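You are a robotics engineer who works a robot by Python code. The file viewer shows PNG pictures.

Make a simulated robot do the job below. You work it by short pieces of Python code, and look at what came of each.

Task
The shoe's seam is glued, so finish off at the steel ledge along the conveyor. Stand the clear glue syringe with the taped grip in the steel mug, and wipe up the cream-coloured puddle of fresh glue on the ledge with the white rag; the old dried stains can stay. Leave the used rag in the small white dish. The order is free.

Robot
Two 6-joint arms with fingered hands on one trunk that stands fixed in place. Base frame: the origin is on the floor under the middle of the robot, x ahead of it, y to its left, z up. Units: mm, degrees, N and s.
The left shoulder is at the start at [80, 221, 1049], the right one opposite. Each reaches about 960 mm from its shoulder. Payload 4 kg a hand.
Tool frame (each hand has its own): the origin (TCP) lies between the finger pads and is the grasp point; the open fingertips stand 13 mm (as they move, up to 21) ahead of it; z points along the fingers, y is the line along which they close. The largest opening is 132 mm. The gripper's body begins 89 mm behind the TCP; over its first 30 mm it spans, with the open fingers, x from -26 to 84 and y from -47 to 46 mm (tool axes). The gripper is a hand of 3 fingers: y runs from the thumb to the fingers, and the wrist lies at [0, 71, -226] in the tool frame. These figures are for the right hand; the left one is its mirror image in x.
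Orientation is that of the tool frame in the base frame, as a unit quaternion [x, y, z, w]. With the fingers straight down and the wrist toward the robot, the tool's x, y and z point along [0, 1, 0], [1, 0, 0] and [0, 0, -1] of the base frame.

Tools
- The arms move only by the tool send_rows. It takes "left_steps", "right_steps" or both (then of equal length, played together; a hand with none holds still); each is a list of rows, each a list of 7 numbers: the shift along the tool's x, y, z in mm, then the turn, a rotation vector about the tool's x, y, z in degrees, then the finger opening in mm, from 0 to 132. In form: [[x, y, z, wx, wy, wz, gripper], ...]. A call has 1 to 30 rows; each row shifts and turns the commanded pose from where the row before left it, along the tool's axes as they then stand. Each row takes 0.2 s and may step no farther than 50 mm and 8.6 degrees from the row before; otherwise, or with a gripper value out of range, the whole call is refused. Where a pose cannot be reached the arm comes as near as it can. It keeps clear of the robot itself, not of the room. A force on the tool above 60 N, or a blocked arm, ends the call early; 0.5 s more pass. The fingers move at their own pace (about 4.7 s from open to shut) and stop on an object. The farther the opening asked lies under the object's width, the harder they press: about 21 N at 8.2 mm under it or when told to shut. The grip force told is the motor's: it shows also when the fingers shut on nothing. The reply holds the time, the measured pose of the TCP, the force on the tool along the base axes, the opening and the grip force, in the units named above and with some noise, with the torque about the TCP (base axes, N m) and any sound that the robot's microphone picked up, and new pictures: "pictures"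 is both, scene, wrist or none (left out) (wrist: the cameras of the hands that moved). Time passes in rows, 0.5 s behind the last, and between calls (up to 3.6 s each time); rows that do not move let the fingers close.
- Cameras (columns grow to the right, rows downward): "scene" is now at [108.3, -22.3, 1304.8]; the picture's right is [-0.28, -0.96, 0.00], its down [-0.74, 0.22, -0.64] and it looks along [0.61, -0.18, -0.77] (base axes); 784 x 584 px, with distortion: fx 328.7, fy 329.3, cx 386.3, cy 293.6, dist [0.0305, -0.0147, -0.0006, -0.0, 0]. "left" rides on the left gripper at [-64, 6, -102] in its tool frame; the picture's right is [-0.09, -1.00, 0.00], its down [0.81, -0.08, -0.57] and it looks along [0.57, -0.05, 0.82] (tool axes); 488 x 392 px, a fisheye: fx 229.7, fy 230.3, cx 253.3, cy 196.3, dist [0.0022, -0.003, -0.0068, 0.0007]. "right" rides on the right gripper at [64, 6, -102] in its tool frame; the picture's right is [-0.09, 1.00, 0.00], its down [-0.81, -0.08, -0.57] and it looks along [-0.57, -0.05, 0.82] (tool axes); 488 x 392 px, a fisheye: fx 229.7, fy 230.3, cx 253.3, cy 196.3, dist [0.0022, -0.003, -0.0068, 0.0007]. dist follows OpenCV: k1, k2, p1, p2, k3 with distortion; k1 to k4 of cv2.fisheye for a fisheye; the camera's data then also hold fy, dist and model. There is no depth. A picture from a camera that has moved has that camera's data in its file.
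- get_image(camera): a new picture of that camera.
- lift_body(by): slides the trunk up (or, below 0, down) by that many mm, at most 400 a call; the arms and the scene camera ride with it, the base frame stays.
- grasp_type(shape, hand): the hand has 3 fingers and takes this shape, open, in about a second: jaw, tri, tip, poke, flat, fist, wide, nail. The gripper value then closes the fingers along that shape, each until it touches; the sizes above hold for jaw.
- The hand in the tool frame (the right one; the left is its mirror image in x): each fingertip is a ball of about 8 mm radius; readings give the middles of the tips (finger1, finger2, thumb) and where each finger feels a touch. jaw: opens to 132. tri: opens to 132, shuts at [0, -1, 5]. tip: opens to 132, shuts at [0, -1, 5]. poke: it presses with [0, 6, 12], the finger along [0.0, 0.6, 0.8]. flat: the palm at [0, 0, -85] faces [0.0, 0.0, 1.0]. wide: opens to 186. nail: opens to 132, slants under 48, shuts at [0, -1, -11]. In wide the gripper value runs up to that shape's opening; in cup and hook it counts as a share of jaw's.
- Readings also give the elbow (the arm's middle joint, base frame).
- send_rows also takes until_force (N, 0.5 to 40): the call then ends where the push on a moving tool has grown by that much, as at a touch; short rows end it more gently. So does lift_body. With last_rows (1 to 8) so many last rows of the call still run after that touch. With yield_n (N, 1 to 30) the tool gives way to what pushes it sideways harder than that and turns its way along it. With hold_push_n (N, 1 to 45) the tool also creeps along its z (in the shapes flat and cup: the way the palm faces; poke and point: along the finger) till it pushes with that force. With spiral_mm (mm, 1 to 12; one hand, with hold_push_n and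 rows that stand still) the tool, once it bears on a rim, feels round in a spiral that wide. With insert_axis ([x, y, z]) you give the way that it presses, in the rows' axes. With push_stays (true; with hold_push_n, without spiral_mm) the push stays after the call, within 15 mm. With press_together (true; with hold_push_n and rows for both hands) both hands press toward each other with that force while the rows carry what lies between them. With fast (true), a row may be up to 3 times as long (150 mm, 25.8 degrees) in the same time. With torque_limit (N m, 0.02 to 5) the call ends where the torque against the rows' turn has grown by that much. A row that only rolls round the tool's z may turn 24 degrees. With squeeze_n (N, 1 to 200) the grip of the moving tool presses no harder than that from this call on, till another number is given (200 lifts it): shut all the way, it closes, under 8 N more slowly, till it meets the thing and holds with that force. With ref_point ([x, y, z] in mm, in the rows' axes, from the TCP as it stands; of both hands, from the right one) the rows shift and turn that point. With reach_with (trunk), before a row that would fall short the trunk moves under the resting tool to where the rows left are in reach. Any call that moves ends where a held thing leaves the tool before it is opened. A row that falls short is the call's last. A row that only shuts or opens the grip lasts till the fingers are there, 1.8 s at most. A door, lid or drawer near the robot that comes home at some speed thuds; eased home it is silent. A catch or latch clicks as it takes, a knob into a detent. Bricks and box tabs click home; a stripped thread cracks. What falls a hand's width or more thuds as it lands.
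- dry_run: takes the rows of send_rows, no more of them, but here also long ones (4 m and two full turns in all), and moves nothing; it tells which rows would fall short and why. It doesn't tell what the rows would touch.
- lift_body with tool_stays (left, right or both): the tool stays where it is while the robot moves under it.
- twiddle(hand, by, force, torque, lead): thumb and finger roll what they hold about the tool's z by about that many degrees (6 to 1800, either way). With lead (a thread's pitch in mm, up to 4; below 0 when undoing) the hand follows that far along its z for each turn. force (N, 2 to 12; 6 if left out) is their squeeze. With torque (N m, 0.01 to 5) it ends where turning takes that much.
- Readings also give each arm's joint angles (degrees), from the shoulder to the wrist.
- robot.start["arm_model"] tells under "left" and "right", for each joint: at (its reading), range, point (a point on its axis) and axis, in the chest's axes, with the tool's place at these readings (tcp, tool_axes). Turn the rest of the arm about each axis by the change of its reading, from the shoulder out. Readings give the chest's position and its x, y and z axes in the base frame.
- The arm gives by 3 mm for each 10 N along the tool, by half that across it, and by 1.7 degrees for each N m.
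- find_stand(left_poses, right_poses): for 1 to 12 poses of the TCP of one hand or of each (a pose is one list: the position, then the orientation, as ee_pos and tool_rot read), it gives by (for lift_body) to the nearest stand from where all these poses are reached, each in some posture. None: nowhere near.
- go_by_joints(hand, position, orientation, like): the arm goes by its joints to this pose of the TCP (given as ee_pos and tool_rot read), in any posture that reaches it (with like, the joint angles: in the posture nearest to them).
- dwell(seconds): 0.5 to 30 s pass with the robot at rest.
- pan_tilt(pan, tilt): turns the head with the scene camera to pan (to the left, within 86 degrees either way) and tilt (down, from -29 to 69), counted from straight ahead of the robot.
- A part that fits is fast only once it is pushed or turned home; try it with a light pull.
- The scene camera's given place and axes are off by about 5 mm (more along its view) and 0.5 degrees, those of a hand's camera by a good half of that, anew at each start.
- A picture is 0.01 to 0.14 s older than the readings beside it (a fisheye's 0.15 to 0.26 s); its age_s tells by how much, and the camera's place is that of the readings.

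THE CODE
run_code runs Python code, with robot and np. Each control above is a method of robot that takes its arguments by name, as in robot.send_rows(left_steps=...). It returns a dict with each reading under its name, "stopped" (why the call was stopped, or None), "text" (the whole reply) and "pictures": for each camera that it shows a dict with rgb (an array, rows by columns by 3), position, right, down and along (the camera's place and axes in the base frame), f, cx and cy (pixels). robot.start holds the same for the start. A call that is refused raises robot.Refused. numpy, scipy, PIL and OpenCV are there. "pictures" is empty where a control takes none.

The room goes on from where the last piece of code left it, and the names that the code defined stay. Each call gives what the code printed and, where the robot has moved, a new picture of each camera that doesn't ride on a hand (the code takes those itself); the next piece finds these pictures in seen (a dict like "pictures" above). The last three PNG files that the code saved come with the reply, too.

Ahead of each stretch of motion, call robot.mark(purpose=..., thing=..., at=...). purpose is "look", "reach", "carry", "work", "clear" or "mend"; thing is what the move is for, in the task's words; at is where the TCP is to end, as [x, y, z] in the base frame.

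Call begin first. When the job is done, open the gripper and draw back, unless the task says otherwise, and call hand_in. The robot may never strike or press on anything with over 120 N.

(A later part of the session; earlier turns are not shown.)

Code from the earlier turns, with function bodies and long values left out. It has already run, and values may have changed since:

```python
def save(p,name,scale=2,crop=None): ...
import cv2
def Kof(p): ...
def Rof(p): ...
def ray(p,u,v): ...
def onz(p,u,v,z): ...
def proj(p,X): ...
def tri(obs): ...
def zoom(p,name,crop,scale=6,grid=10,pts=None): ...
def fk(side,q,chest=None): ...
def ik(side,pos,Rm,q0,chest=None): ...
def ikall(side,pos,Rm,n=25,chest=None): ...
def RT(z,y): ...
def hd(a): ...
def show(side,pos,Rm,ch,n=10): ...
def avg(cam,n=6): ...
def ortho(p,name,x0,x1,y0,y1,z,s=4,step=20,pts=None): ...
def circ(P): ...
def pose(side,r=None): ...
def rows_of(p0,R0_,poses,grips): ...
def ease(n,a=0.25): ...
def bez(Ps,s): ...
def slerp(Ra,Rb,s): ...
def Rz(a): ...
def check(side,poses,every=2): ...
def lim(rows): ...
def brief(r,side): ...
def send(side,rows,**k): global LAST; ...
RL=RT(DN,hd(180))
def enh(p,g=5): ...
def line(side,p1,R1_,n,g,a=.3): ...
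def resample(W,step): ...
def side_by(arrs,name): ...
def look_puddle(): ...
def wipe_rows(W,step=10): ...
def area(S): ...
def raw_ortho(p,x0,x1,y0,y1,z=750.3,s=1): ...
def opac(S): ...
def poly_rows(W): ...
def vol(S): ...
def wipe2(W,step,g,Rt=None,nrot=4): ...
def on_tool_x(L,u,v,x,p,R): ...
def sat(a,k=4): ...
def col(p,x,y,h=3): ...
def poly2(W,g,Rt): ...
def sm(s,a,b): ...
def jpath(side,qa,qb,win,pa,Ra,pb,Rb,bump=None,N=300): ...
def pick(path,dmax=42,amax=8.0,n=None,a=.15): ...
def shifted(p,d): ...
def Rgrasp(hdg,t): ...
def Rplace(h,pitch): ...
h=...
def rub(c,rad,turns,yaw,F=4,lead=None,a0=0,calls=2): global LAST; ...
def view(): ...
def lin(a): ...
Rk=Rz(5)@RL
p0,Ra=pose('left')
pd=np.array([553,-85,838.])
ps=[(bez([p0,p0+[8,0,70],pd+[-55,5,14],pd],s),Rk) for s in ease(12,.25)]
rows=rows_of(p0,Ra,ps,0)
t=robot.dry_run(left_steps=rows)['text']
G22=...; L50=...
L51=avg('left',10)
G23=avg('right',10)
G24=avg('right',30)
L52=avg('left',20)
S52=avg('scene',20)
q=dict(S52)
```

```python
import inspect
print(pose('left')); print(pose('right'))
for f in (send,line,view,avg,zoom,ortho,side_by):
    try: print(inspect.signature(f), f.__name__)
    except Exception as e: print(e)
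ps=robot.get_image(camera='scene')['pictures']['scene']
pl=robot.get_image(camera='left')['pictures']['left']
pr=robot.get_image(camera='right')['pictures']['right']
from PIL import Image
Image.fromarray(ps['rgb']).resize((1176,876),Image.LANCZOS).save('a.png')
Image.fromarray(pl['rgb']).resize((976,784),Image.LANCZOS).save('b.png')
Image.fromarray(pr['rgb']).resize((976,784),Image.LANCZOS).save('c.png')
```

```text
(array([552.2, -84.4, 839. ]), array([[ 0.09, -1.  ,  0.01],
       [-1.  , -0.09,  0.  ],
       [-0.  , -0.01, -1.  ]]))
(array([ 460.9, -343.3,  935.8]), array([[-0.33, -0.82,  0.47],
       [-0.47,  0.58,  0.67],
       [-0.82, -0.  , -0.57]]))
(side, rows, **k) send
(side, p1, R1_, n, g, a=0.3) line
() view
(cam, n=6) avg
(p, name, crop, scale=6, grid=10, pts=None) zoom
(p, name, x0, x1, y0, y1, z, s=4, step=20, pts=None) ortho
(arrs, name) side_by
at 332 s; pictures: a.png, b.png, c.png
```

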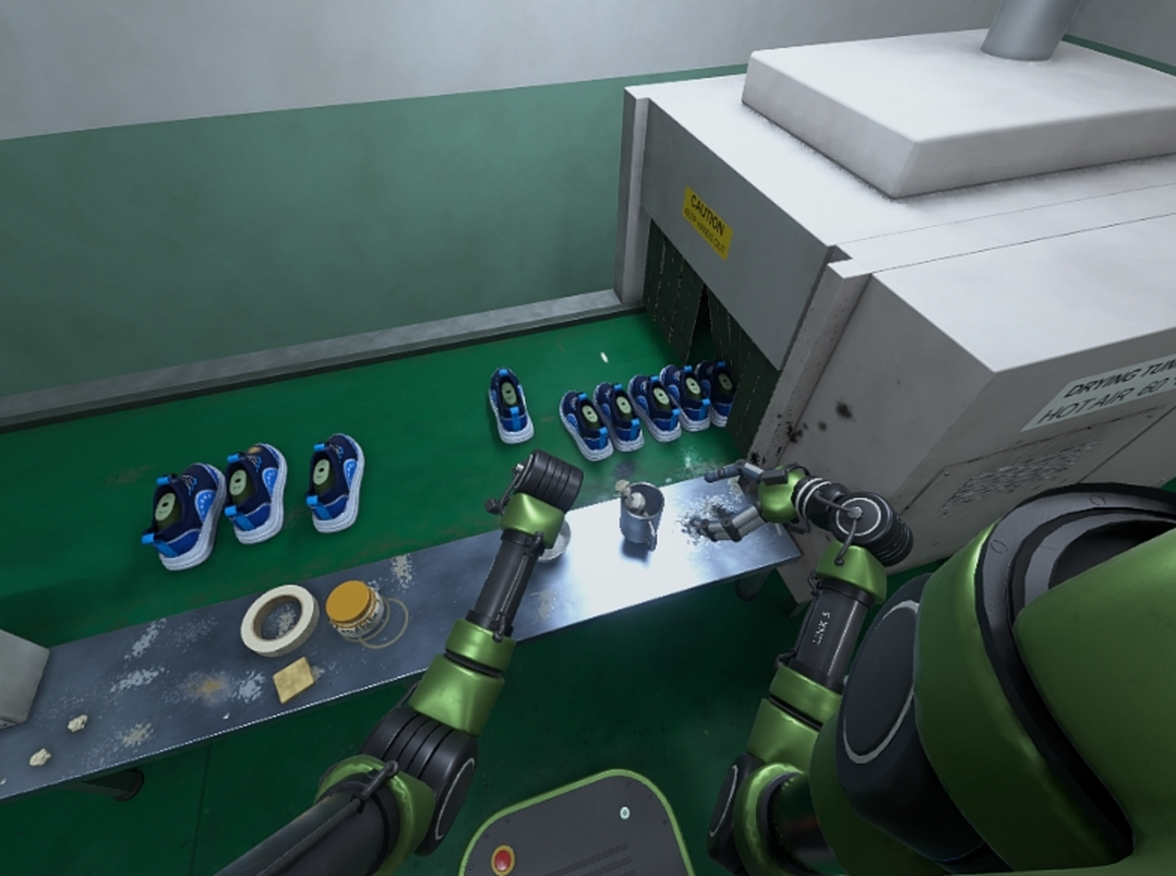

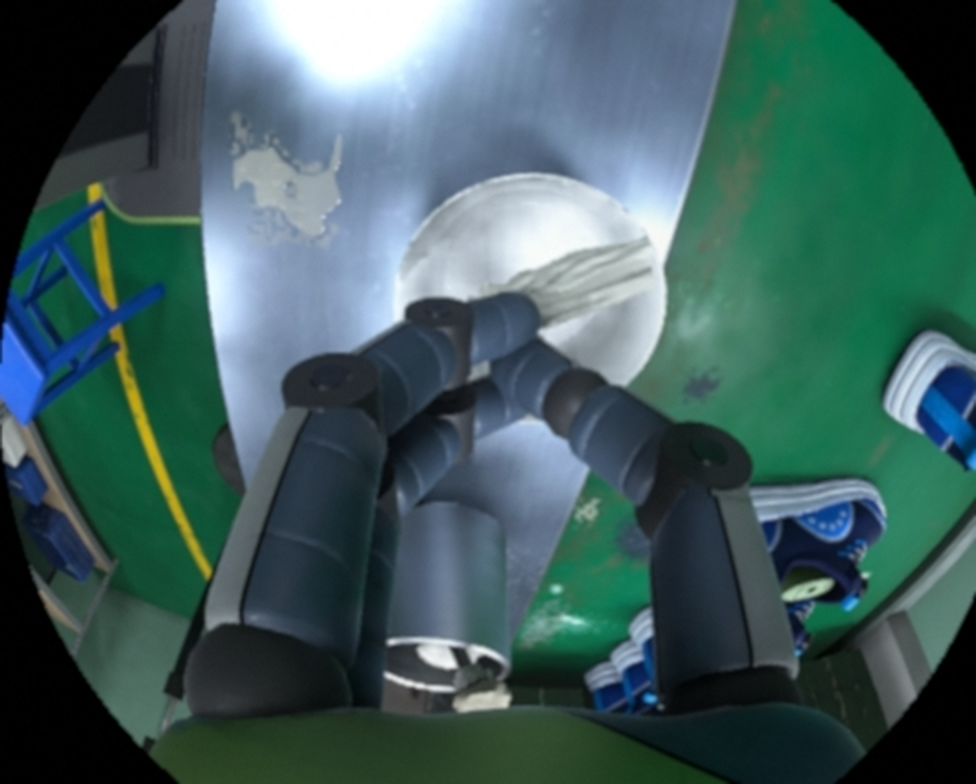

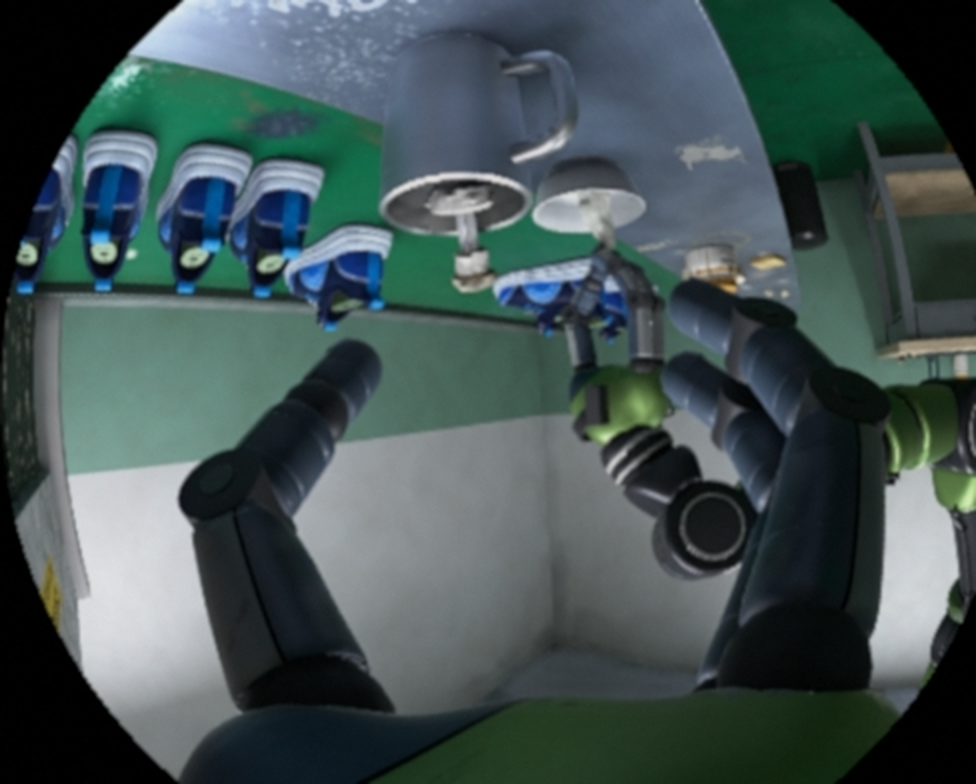

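```python
pl=avg('left',8); pr=avg('right',8)
print(type(pl), pl.keys() if isinstance(pl,dict) else pl.shape)
zoom(pl,'a.png',(200,80,345,215),7,20)
a=np.asarray(pr['rgb']).astype(np.uint8)
Image.fromarray(a[60:170,250:390][::-1,::-1]).resize((140*8,110*8),Image.BICUBIC).save('b.png')
ortho(pl,'c.png',395,530,-130,10,750.3,6,20)
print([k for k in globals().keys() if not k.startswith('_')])
```

```text
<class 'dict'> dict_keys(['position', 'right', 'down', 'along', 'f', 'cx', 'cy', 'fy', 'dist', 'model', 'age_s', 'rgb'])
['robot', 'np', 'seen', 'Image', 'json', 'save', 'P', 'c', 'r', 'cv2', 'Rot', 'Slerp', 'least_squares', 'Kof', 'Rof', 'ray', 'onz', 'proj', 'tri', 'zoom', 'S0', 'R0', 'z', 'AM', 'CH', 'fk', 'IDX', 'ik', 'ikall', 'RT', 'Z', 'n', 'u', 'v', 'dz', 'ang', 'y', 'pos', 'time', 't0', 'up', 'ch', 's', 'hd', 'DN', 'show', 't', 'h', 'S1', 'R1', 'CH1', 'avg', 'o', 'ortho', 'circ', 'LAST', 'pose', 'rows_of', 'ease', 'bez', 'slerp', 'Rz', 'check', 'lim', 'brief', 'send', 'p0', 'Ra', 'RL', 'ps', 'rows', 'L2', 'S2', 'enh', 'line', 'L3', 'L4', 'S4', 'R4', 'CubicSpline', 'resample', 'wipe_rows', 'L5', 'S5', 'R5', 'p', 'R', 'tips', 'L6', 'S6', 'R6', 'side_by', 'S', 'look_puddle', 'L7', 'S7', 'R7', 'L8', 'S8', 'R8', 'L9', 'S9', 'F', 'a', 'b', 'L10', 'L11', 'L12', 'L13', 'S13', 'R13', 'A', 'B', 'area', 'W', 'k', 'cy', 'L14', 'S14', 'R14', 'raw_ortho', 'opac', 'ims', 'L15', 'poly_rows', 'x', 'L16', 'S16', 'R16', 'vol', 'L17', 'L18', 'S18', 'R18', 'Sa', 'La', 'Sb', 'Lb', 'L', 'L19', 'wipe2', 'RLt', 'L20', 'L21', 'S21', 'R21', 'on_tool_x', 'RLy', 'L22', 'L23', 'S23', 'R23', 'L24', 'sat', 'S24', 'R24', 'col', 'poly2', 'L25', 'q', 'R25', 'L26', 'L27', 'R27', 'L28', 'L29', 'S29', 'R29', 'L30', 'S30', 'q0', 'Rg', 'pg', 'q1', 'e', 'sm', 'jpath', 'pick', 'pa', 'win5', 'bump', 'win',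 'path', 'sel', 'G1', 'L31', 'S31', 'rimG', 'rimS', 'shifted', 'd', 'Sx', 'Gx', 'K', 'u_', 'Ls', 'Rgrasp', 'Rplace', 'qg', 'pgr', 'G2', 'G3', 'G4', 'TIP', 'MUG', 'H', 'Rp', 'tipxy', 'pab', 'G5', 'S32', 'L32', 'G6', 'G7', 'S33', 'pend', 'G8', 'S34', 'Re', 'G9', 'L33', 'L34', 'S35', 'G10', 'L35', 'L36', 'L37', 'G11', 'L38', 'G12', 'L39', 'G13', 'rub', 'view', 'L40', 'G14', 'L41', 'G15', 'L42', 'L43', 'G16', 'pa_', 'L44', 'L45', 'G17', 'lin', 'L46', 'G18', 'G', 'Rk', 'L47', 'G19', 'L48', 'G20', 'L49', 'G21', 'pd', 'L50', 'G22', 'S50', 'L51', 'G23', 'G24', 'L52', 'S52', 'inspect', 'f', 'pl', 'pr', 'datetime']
at 332 s; pictures: a.png, b.png, c.png
```

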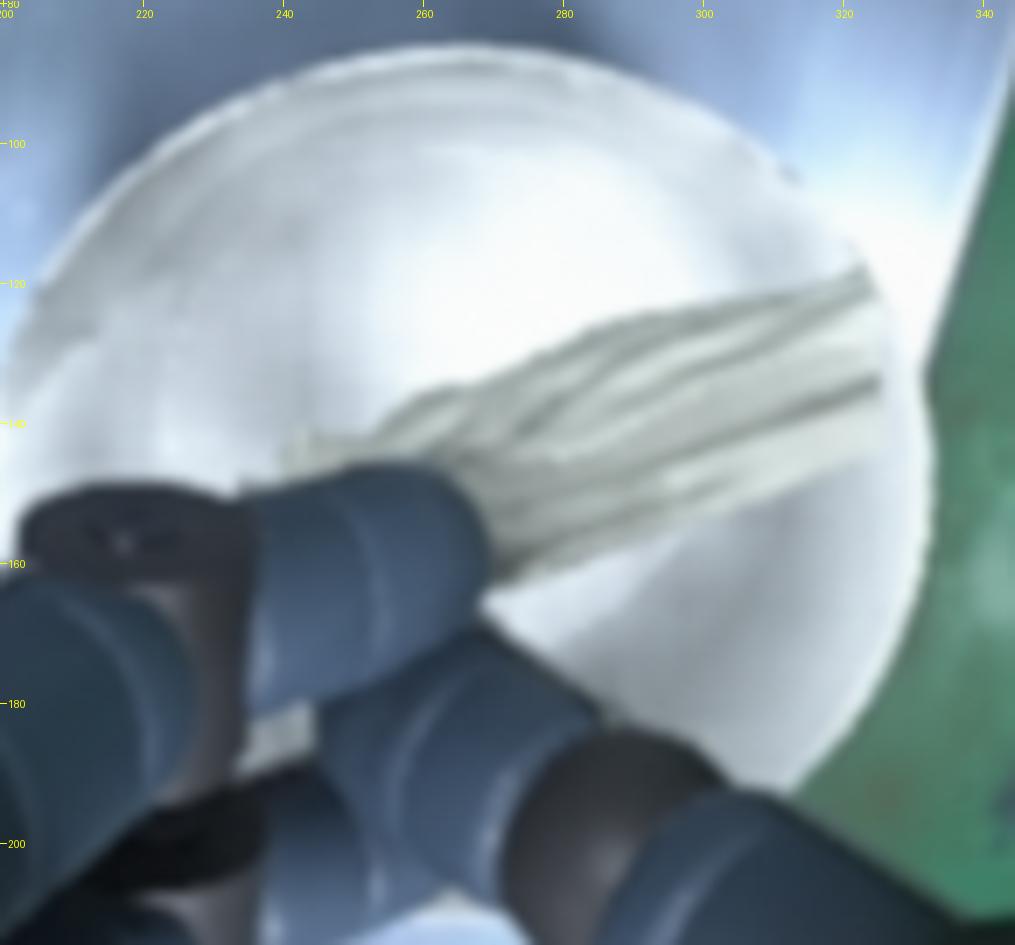

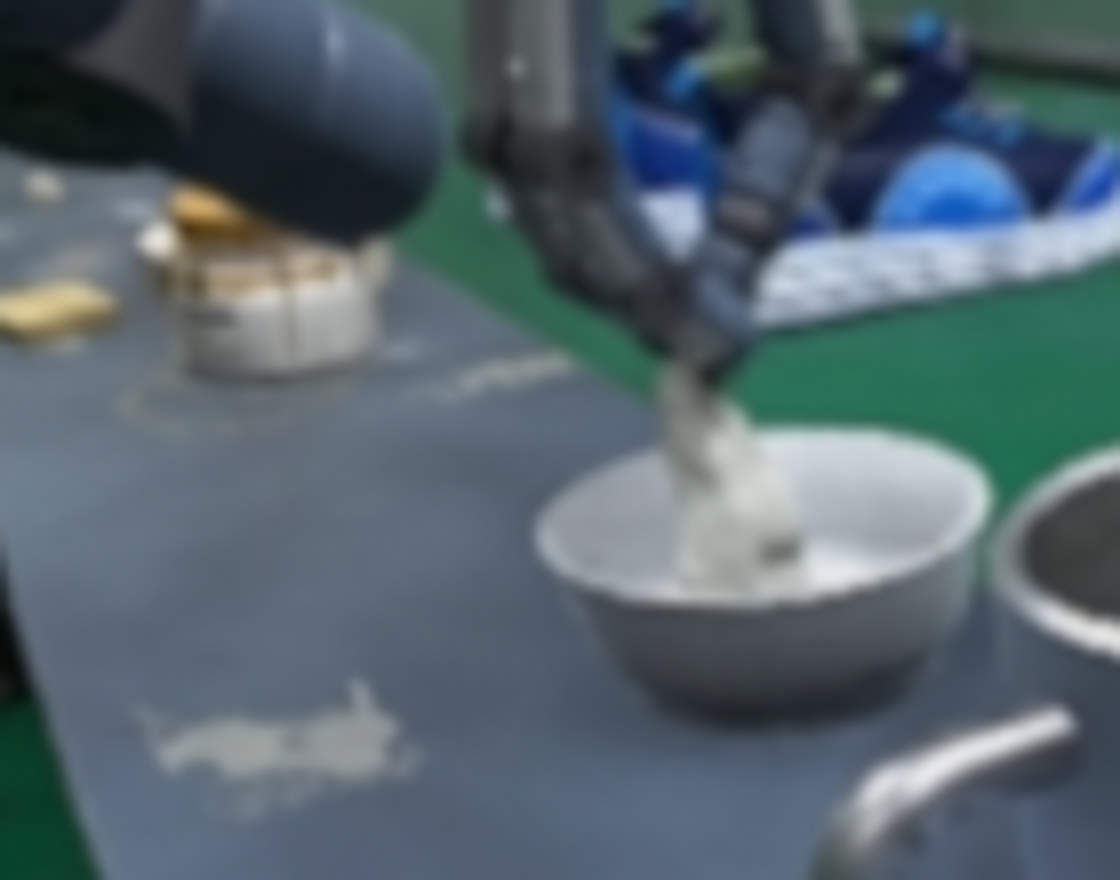

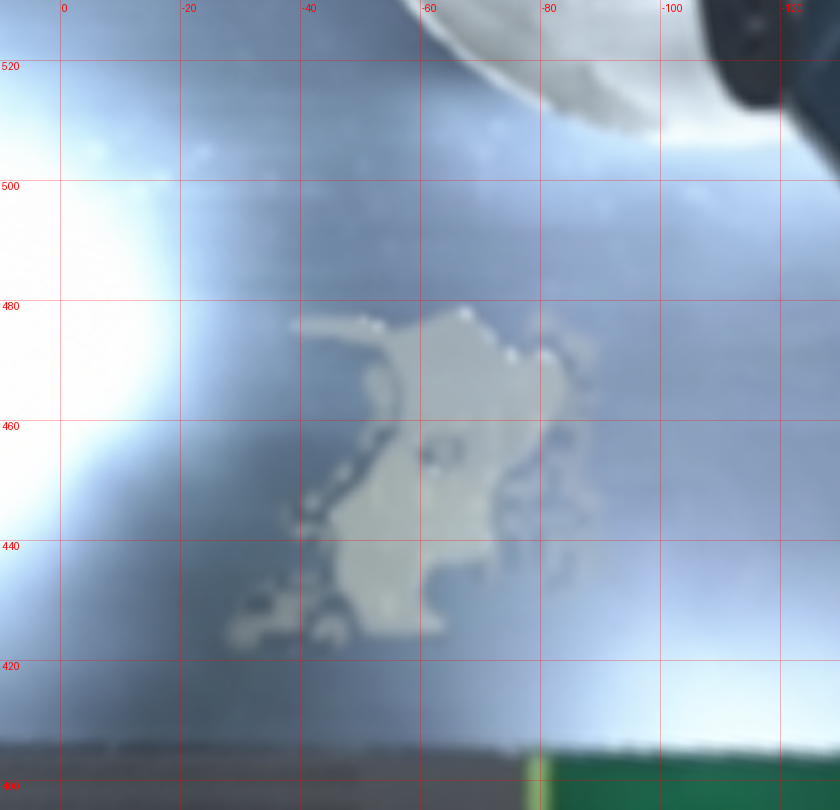

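```python
from PIL import ImageDraw
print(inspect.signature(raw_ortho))
names=[n for n in ['L2','L3','L4','L5','L6','L7','L8','L9','L10','L11','L12','L13','L14','L15','L16','L17','L18','L19','L20','L21','L22','L23','L24','L25','L26','L27','L28','L29','L30','L33','L34','L35','L36','L37','L38','L39','L40','L41','L42','L43','L44','L45','L46','L47','L48','L49','L50','L51','L52']]
def tile(n,s=1.6):
    p=globals()[n]
    a=raw_ortho(p,395,545,-150,30,750.3,s) if True else None
    im=Image.fromarray(np.clip(a,0,255).astype(np.uint8)); ImageDraw.Draw(im).text((3,3),n,fill=(255,0,0))
    return im
T=[]
for n in names:
    try: T.append(tile(n))
    except Exception as ex: print(n,ex)
w,h=T[0].size; print(w,h,len(T))
for j,nm in enumerate(['a.png','b.png','c.png']):
    sub=T[j*20:(j+1)*20]
    if not sub: break
    M=Image.new('RGB',(w*5,h*4))
    for i,im in enumerate(sub): M.paste(im,((i%5)*w,(i//5)*h))
    M.save(nm)
```

```text
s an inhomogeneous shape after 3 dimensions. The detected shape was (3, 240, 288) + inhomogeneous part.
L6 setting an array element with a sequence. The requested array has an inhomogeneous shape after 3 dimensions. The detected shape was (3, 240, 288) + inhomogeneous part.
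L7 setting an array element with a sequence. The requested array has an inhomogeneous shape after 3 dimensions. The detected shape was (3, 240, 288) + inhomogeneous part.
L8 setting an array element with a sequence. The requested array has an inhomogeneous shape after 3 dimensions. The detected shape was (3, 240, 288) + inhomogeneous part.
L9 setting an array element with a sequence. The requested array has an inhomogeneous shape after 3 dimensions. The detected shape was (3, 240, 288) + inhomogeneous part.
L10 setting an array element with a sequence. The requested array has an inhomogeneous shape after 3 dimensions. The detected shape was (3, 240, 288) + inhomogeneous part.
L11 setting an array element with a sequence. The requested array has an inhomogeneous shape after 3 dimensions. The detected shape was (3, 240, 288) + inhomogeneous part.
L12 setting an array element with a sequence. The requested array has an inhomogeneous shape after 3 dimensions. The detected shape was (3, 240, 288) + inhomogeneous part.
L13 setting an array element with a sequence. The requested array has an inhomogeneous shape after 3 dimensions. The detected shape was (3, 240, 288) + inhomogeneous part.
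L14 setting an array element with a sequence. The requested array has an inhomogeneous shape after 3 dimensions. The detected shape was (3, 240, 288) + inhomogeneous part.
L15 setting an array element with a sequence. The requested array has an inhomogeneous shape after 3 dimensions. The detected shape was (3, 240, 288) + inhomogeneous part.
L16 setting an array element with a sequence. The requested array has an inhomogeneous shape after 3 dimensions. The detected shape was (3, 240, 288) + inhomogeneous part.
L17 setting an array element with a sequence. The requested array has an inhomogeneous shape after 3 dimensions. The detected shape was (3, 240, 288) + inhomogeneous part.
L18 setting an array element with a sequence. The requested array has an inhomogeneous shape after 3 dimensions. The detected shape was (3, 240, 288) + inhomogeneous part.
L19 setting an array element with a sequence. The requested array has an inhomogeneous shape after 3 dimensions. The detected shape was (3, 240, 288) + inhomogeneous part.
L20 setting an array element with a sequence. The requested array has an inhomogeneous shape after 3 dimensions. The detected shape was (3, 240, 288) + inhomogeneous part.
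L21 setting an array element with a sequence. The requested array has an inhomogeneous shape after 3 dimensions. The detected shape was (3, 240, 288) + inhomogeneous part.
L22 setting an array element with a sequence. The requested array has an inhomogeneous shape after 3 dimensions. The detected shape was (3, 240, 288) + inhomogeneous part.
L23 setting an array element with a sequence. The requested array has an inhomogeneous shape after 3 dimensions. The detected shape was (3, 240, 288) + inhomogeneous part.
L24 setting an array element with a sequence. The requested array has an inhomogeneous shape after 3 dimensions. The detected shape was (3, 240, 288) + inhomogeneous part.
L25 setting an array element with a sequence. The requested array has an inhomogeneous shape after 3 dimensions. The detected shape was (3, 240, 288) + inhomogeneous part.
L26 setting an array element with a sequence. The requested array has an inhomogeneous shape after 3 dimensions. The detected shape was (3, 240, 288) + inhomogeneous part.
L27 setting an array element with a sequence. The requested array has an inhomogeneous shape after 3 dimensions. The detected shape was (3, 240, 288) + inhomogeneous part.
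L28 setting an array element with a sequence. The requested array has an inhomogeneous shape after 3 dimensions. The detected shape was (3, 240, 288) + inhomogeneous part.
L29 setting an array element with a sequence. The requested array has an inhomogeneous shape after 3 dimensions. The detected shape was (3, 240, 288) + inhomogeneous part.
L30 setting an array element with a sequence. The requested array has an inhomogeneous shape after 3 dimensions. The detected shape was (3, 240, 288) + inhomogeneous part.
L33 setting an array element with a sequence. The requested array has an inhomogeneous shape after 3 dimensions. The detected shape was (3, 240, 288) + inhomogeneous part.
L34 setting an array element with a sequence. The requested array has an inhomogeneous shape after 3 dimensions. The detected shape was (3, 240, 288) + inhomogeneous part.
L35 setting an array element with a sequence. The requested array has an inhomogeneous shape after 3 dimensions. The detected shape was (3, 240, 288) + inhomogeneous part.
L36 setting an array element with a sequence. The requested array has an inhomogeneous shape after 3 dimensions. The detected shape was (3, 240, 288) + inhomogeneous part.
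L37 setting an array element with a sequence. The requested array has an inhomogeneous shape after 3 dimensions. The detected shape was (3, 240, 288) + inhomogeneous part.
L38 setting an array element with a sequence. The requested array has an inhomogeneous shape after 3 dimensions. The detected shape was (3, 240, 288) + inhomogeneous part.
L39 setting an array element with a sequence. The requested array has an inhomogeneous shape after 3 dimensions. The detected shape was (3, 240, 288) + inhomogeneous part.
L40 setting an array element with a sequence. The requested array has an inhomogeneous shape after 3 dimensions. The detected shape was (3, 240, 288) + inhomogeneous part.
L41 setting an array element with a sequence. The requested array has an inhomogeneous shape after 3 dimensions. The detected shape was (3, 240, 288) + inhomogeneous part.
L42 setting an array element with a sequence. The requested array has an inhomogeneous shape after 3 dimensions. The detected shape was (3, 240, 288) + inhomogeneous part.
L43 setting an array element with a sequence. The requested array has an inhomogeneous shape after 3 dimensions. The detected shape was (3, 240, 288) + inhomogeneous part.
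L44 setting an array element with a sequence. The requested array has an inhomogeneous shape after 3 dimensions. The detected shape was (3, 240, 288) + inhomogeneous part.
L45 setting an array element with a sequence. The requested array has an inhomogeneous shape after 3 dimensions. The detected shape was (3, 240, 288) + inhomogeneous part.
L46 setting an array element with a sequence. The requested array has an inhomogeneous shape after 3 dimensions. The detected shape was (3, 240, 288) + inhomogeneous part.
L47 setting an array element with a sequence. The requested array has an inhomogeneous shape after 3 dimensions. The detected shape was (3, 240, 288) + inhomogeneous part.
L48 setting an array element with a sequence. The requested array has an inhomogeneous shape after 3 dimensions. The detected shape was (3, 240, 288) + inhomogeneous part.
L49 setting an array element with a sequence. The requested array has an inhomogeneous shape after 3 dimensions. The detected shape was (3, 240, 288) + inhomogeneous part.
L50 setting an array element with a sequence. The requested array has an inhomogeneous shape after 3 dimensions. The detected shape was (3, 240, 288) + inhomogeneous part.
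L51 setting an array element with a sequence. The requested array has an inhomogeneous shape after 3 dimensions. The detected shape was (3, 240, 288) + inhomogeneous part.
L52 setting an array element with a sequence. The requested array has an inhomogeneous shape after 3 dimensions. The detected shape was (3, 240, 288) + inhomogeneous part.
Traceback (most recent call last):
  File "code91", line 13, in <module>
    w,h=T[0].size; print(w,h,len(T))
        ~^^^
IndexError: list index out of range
at 332 s; pictures: none, as the robot has not moved
```

```python
def tile(n,s=1.6):
    p=globals()[n]
    a=raw_ortho(p,395,545,-150,30,750.3,s)[0]
    im=Image.fromarray(np.clip(a,0,255).astype(np.uint8)); ImageDraw.Draw(im).text((3,3),n,fill=(255,0,0))
    return im
T=[tile(n) for n in names]
w,h=T[0].size; print(w,h,len(T))
for j,nm in enumerate(['a.png','b.png','c.png']):
    sub=T[j*20:(j+1)*20]
    if not sub: break
    M=Image.new('RGB',(w*5,h*4))
    for i,im in enumerate(sub): M.paste(im,((i%5)*w,(i//5)*h))
    M.save(nm)
```

```text
288 240 49
at 332 s; pictures: a.png, b.png, c.png
```

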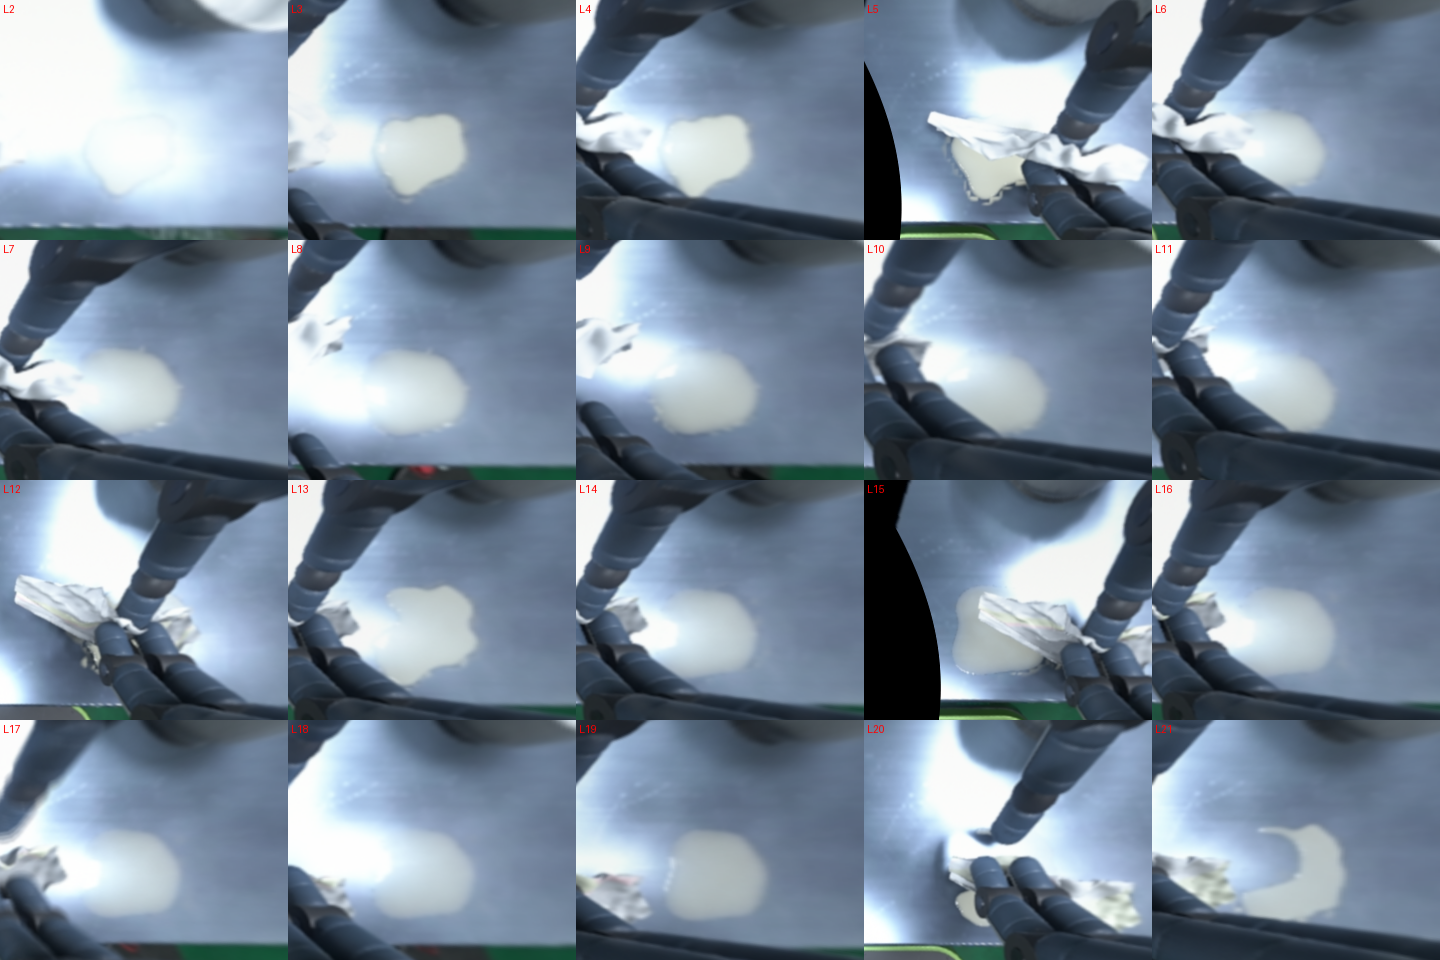

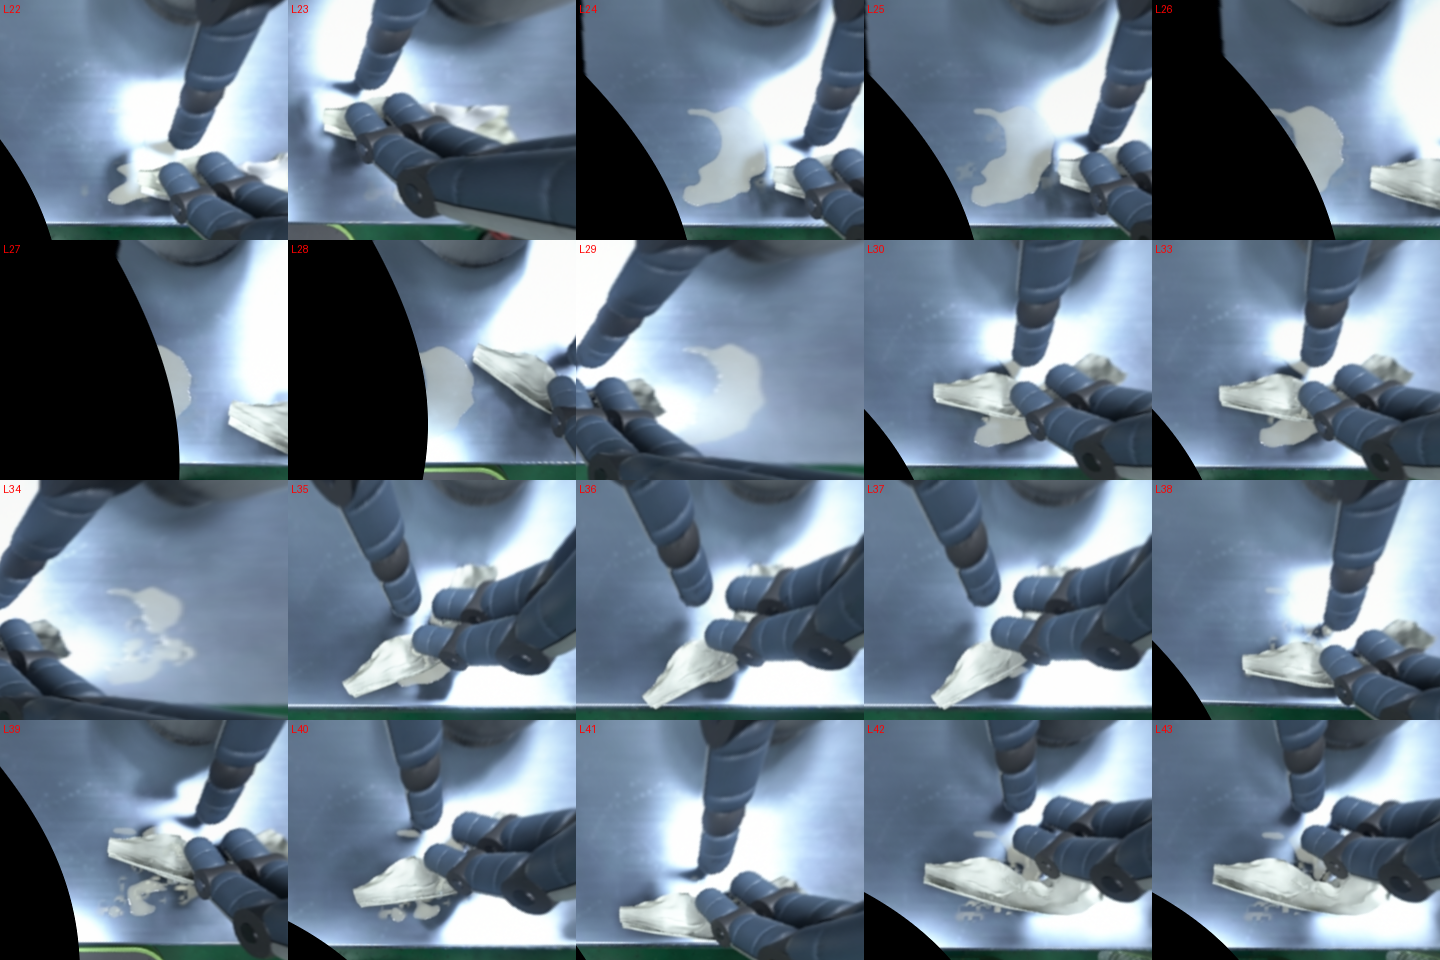

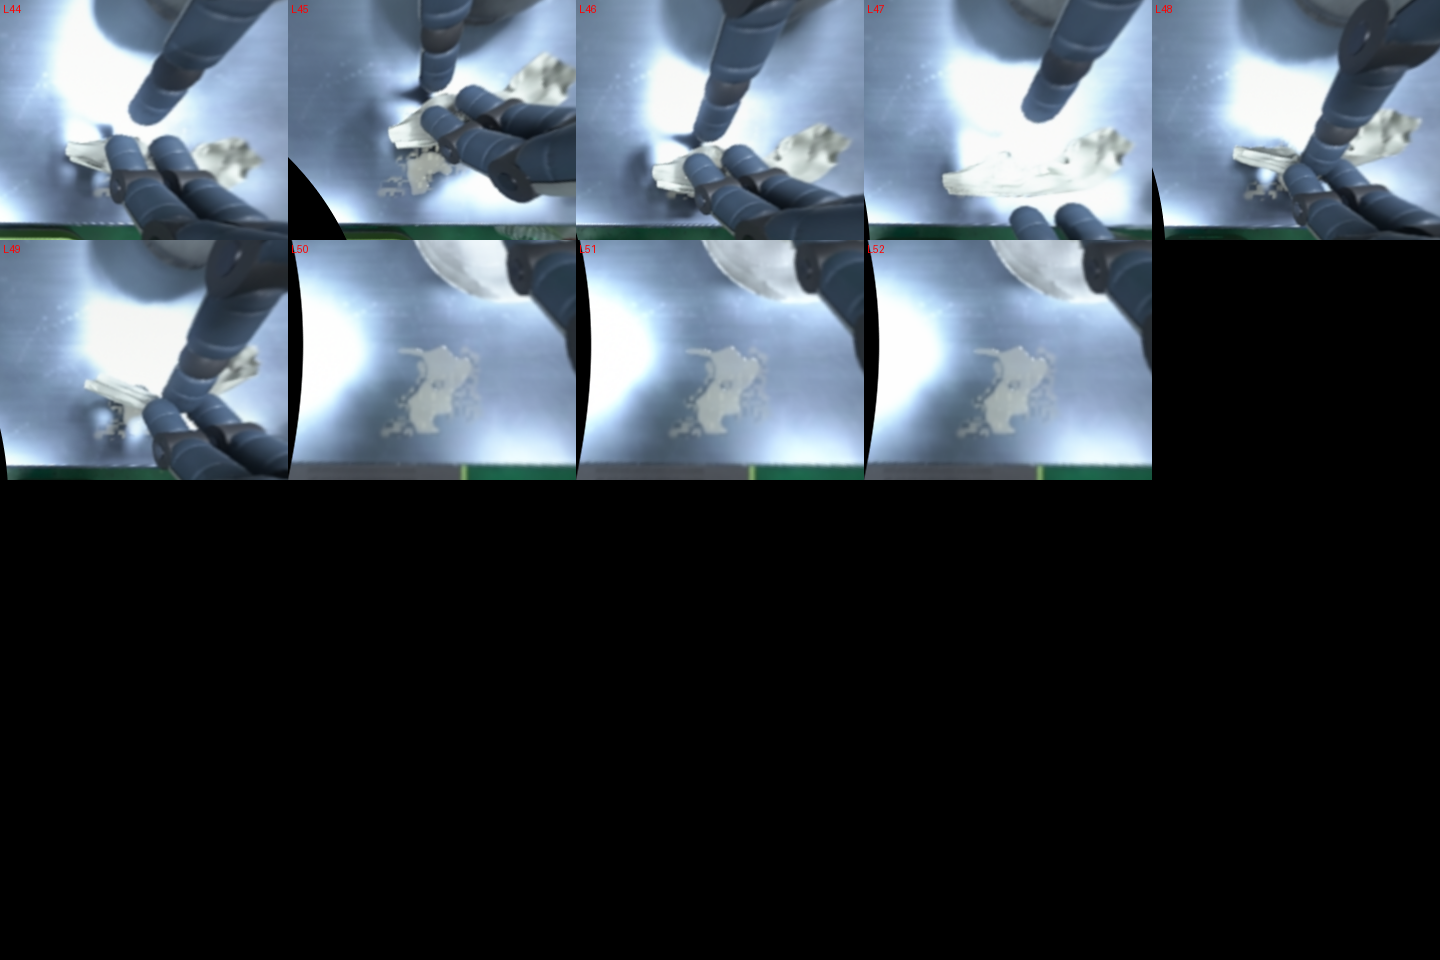

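```python
from scipy.interpolate import PchipInterpolator
def spl(W,n):
    W=np.array(W,float); d=np.r_[0,np.cumsum(np.linalg.norm(np.diff(W[:,:3],axis=0),axis=1))]
    f=PchipInterpolator(d,W); u=np.arange(1,n+1)/n; u=0.5*u+0.5*(u*u*(3-2*u))
    return f(u*d[-1])
p0,R0_=pose('left')
W=[[*p0,5],[545,-78,858,8],[500,-35,858,35],[460,-8,828,58],[452,-12,803,62],[451,-32,782,62],[450,-48,772,62]]
Q=spl(W,20)
G25=[(q[:3],Rz(q[3])@RL) for q in Q]
rows=rows_of(p0,R0_,G25,[0]*len(G25))
print(np.round(Q,0)); print(np.abs(np.array(rows)).max(0))
print(robot.dry_run(left_steps=rows)['text'])
print(check('left',G25))
```

```text
[[551. -83. 846.   6.]
 [548. -81. 854.   7.]
 [544. -77. 858.   8.]
 [539. -72. 858.  11.]
 [531. -65. 858.  16.]
 [522. -55. 858.  21.]
 [512. -46. 858.  28.]
 [502. -37. 858.  34.]
 [492. -29. 856.  40.]
 [481. -20. 851.  46.]
 [471. -13. 842.  52.]
 [463.  -9. 833.  56.]
 [457.  -8. 823.  59.]
 [453. -10. 810.  62.]
 [452. -14. 800.  62.]
 [451. -21. 791.  62.]
 [451. -29. 784.  62.]
 [451. -36. 779.  62.]
 [450. -43. 775.  62.]
 [450. -48. 772.  62.]]
[13.37  7.47 12.56  0.42  0.22  6.35  0.  ]
every row is in reach
left fingertips at the last pose, as now bent (base frame): [[438.0, -46.0, 767.0], [461.0, -55.0, 767.0], [451.0, -47.0, 769.0]]
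0 [551. -83. 846.] [ -38.   20.   86.  -27.  -77. -138.] err 0.0 elb [ 213.  118. 1009.] wr [ 480.  -90. 1072.]
2 [544. -77. 858.] [ -38.   20.   89.  -28.  -80. -136.] err 0.0 elb [ 210.  119. 1008.] wr [ 474.  -88. 1084.]
4 [531. -65. 858.] [ -38.   18.   92.  -31.  -85. -130.] err 0.0 elb [ 201.  124. 1003.] wr [ 463.  -84. 1084.]
6 [512. -46. 858.] [ -39.   16.   95.  -36.  -92. -121.] err 0.0 elb [190. 131. 998.] wr [ 449.  -78. 1084.]
8 [492. -29. 856.] [ -39.   14.   97.  -40. -100. -112.] err 0.0 elb [181. 138. 993.] wr [ 438.  -74. 1082.]
10 [471. -13. 842.] [ -40.   12.   97.  -42. -106. -102.] err 0.0 elb [170. 146. 989.] wr [ 427.  -68. 1068.]
12 [457.  -8. 823.] [ -40.   11.   96.  -42. -109.  -94.] err 0.0 elb [163. 150. 986.] wr [ 421.  -69. 1048.]
14 [452. -14. 800.] [ -41.   11.   92.  -41. -108.  -88.] err 0.0 elb [161. 149. 986.] wr [ 419.  -76. 1025.]
16 [451. -29. 784.] [ -43.   12.   88.  -40. -107.  -85.] err 0.0 elb [166. 142. 988.] wr [ 418.  -91. 1010.]
18 [450. -43. 775.] [ -44.   13.   85.  -40. -106.  -83.] err 0.0 elb [170. 134. 991.] wr [ 417. -105. 1001.]
19 [450. -48. 772.] [ -45.   14.   83.  -40. -106.  -82.] err 0.0 elb [171. 131. 992.] wr [ 417. -110.  998.]
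None
at 332 s; pictures: scene
```

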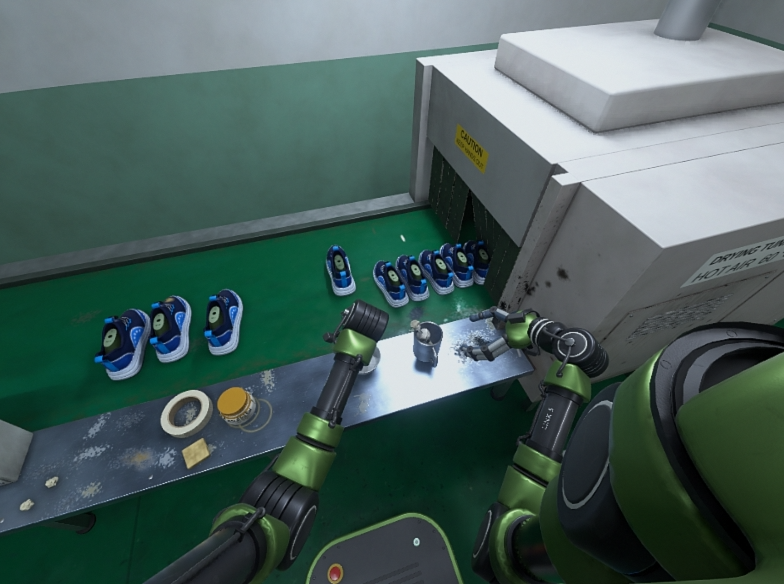

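```python
robot.mark(purpose='work',thing='wipe up the rest of the puddle of fresh glue with the other face of the white rag',at=[450,-48,772])
send('left',rows)
def look():
    global pl,pr
    pl=avg('left',5); pr=avg('right',5)
    zoom(pl,'a.png',(140,50,380,250),4,20)
    a=np.asarray(pr['rgb']).astype(np.uint8)
    Image.fromarray(a[40:150,280:420][::-1,::-1]).resize((140*7,110*7),Image.BICUBIC).save('b.png')
    return pl
L53=look()
```

```text
stopped None clock 337.0 chest [1.7, -0.9, 1346.7]
  left_ee_pos: [448.9, -48.3, 770.8]
  left_tool_rot: [0.97, -0.244, 0.0, 0.0]
  left_ft_force: [0.2, 0.3, -0.3]
  left_ft_torque: [0.02, 0.0, -0.02]
  left_grip_width: 0.0
  left_grip_force: 3.1
  left_shape: jaw
  left_fingertips: [[-12.0, 4.3, 5.2], [12.0, 3.6, 5.3], [-0.5, -4.9, 2.6]]
  left_joint angles: [-44.7, 13.8, 0.0, 83.3, -39.9, -105.9, -81.6]
  left_elbow: [171.3, 132.7, 994.5]
  left joints allow a turn about the tool's z of: [90.0, -10.0]
at 337 s; pictures: scene, a.png, b.png
```

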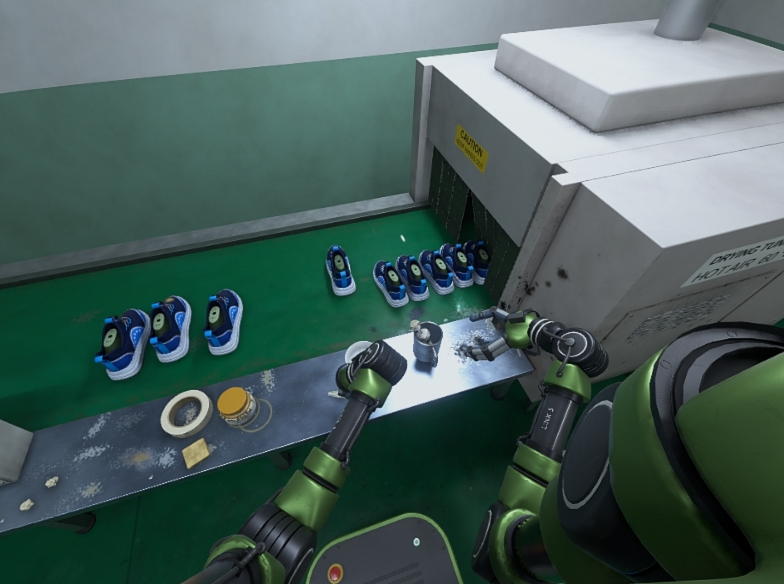

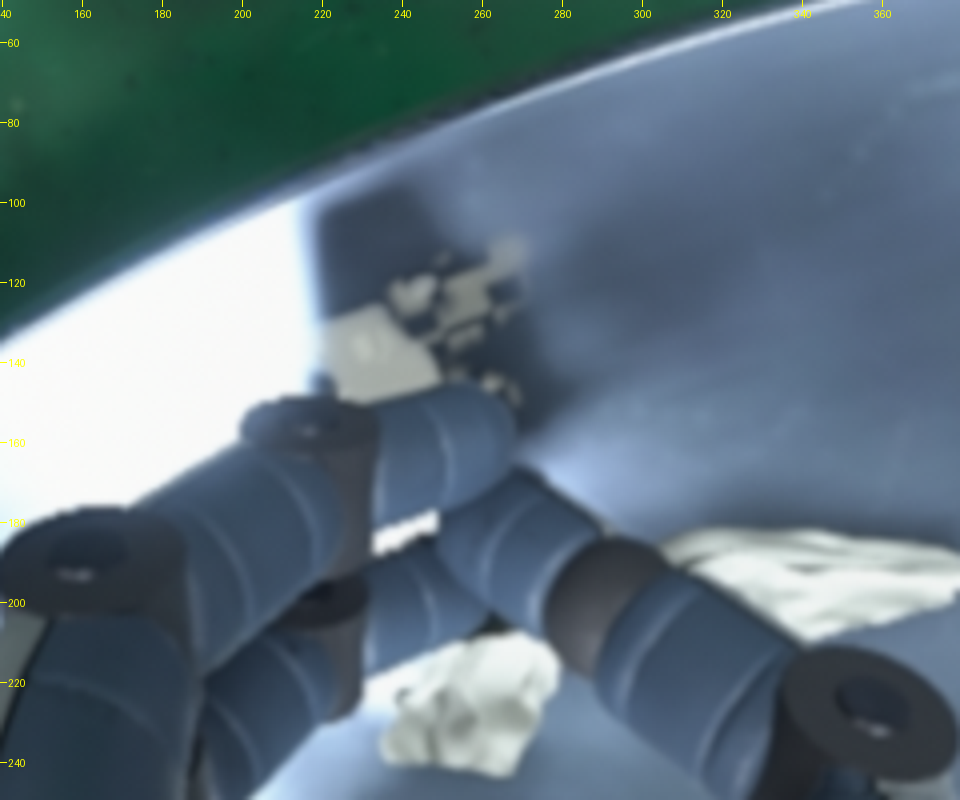

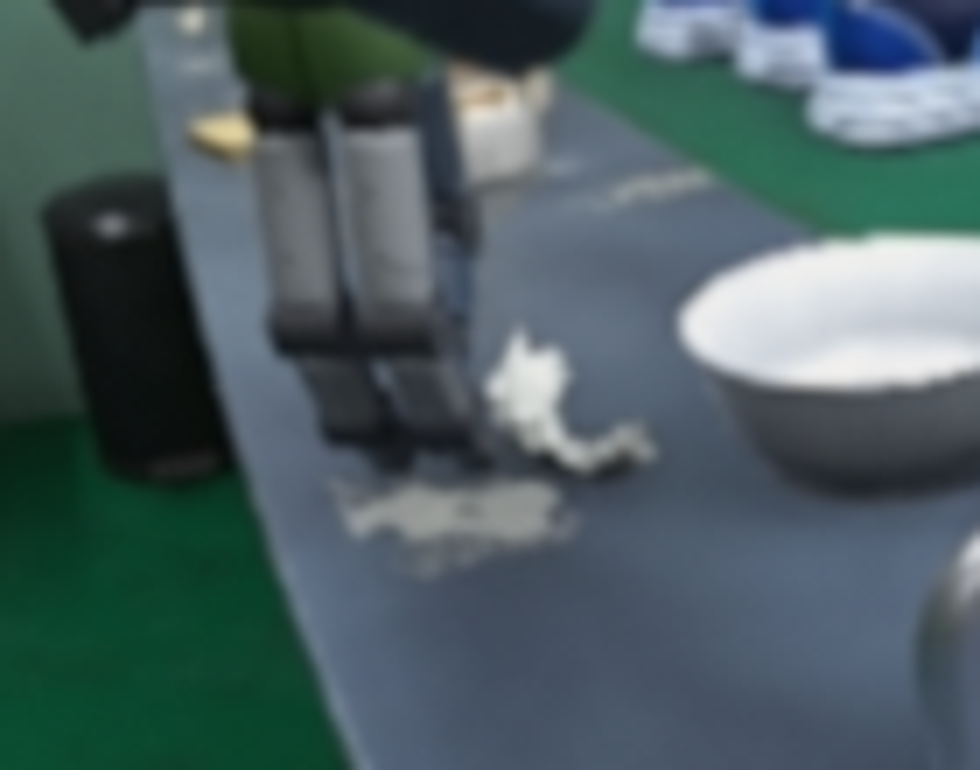

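```python
S53=avg('scene',8)
ortho(L53,'a.png',400,560,-110,90,754,5,20)
ortho(S53,'b.png',400,560,-110,90,754,5,20)
Image.fromarray(np.asarray(L53['rgb']).astype(np.uint8)).resize((976,784),Image.BICUBIC).save('c.png')
R53=pr
```

```text
at 337 s; pictures: a.png, b.png, c.png
```

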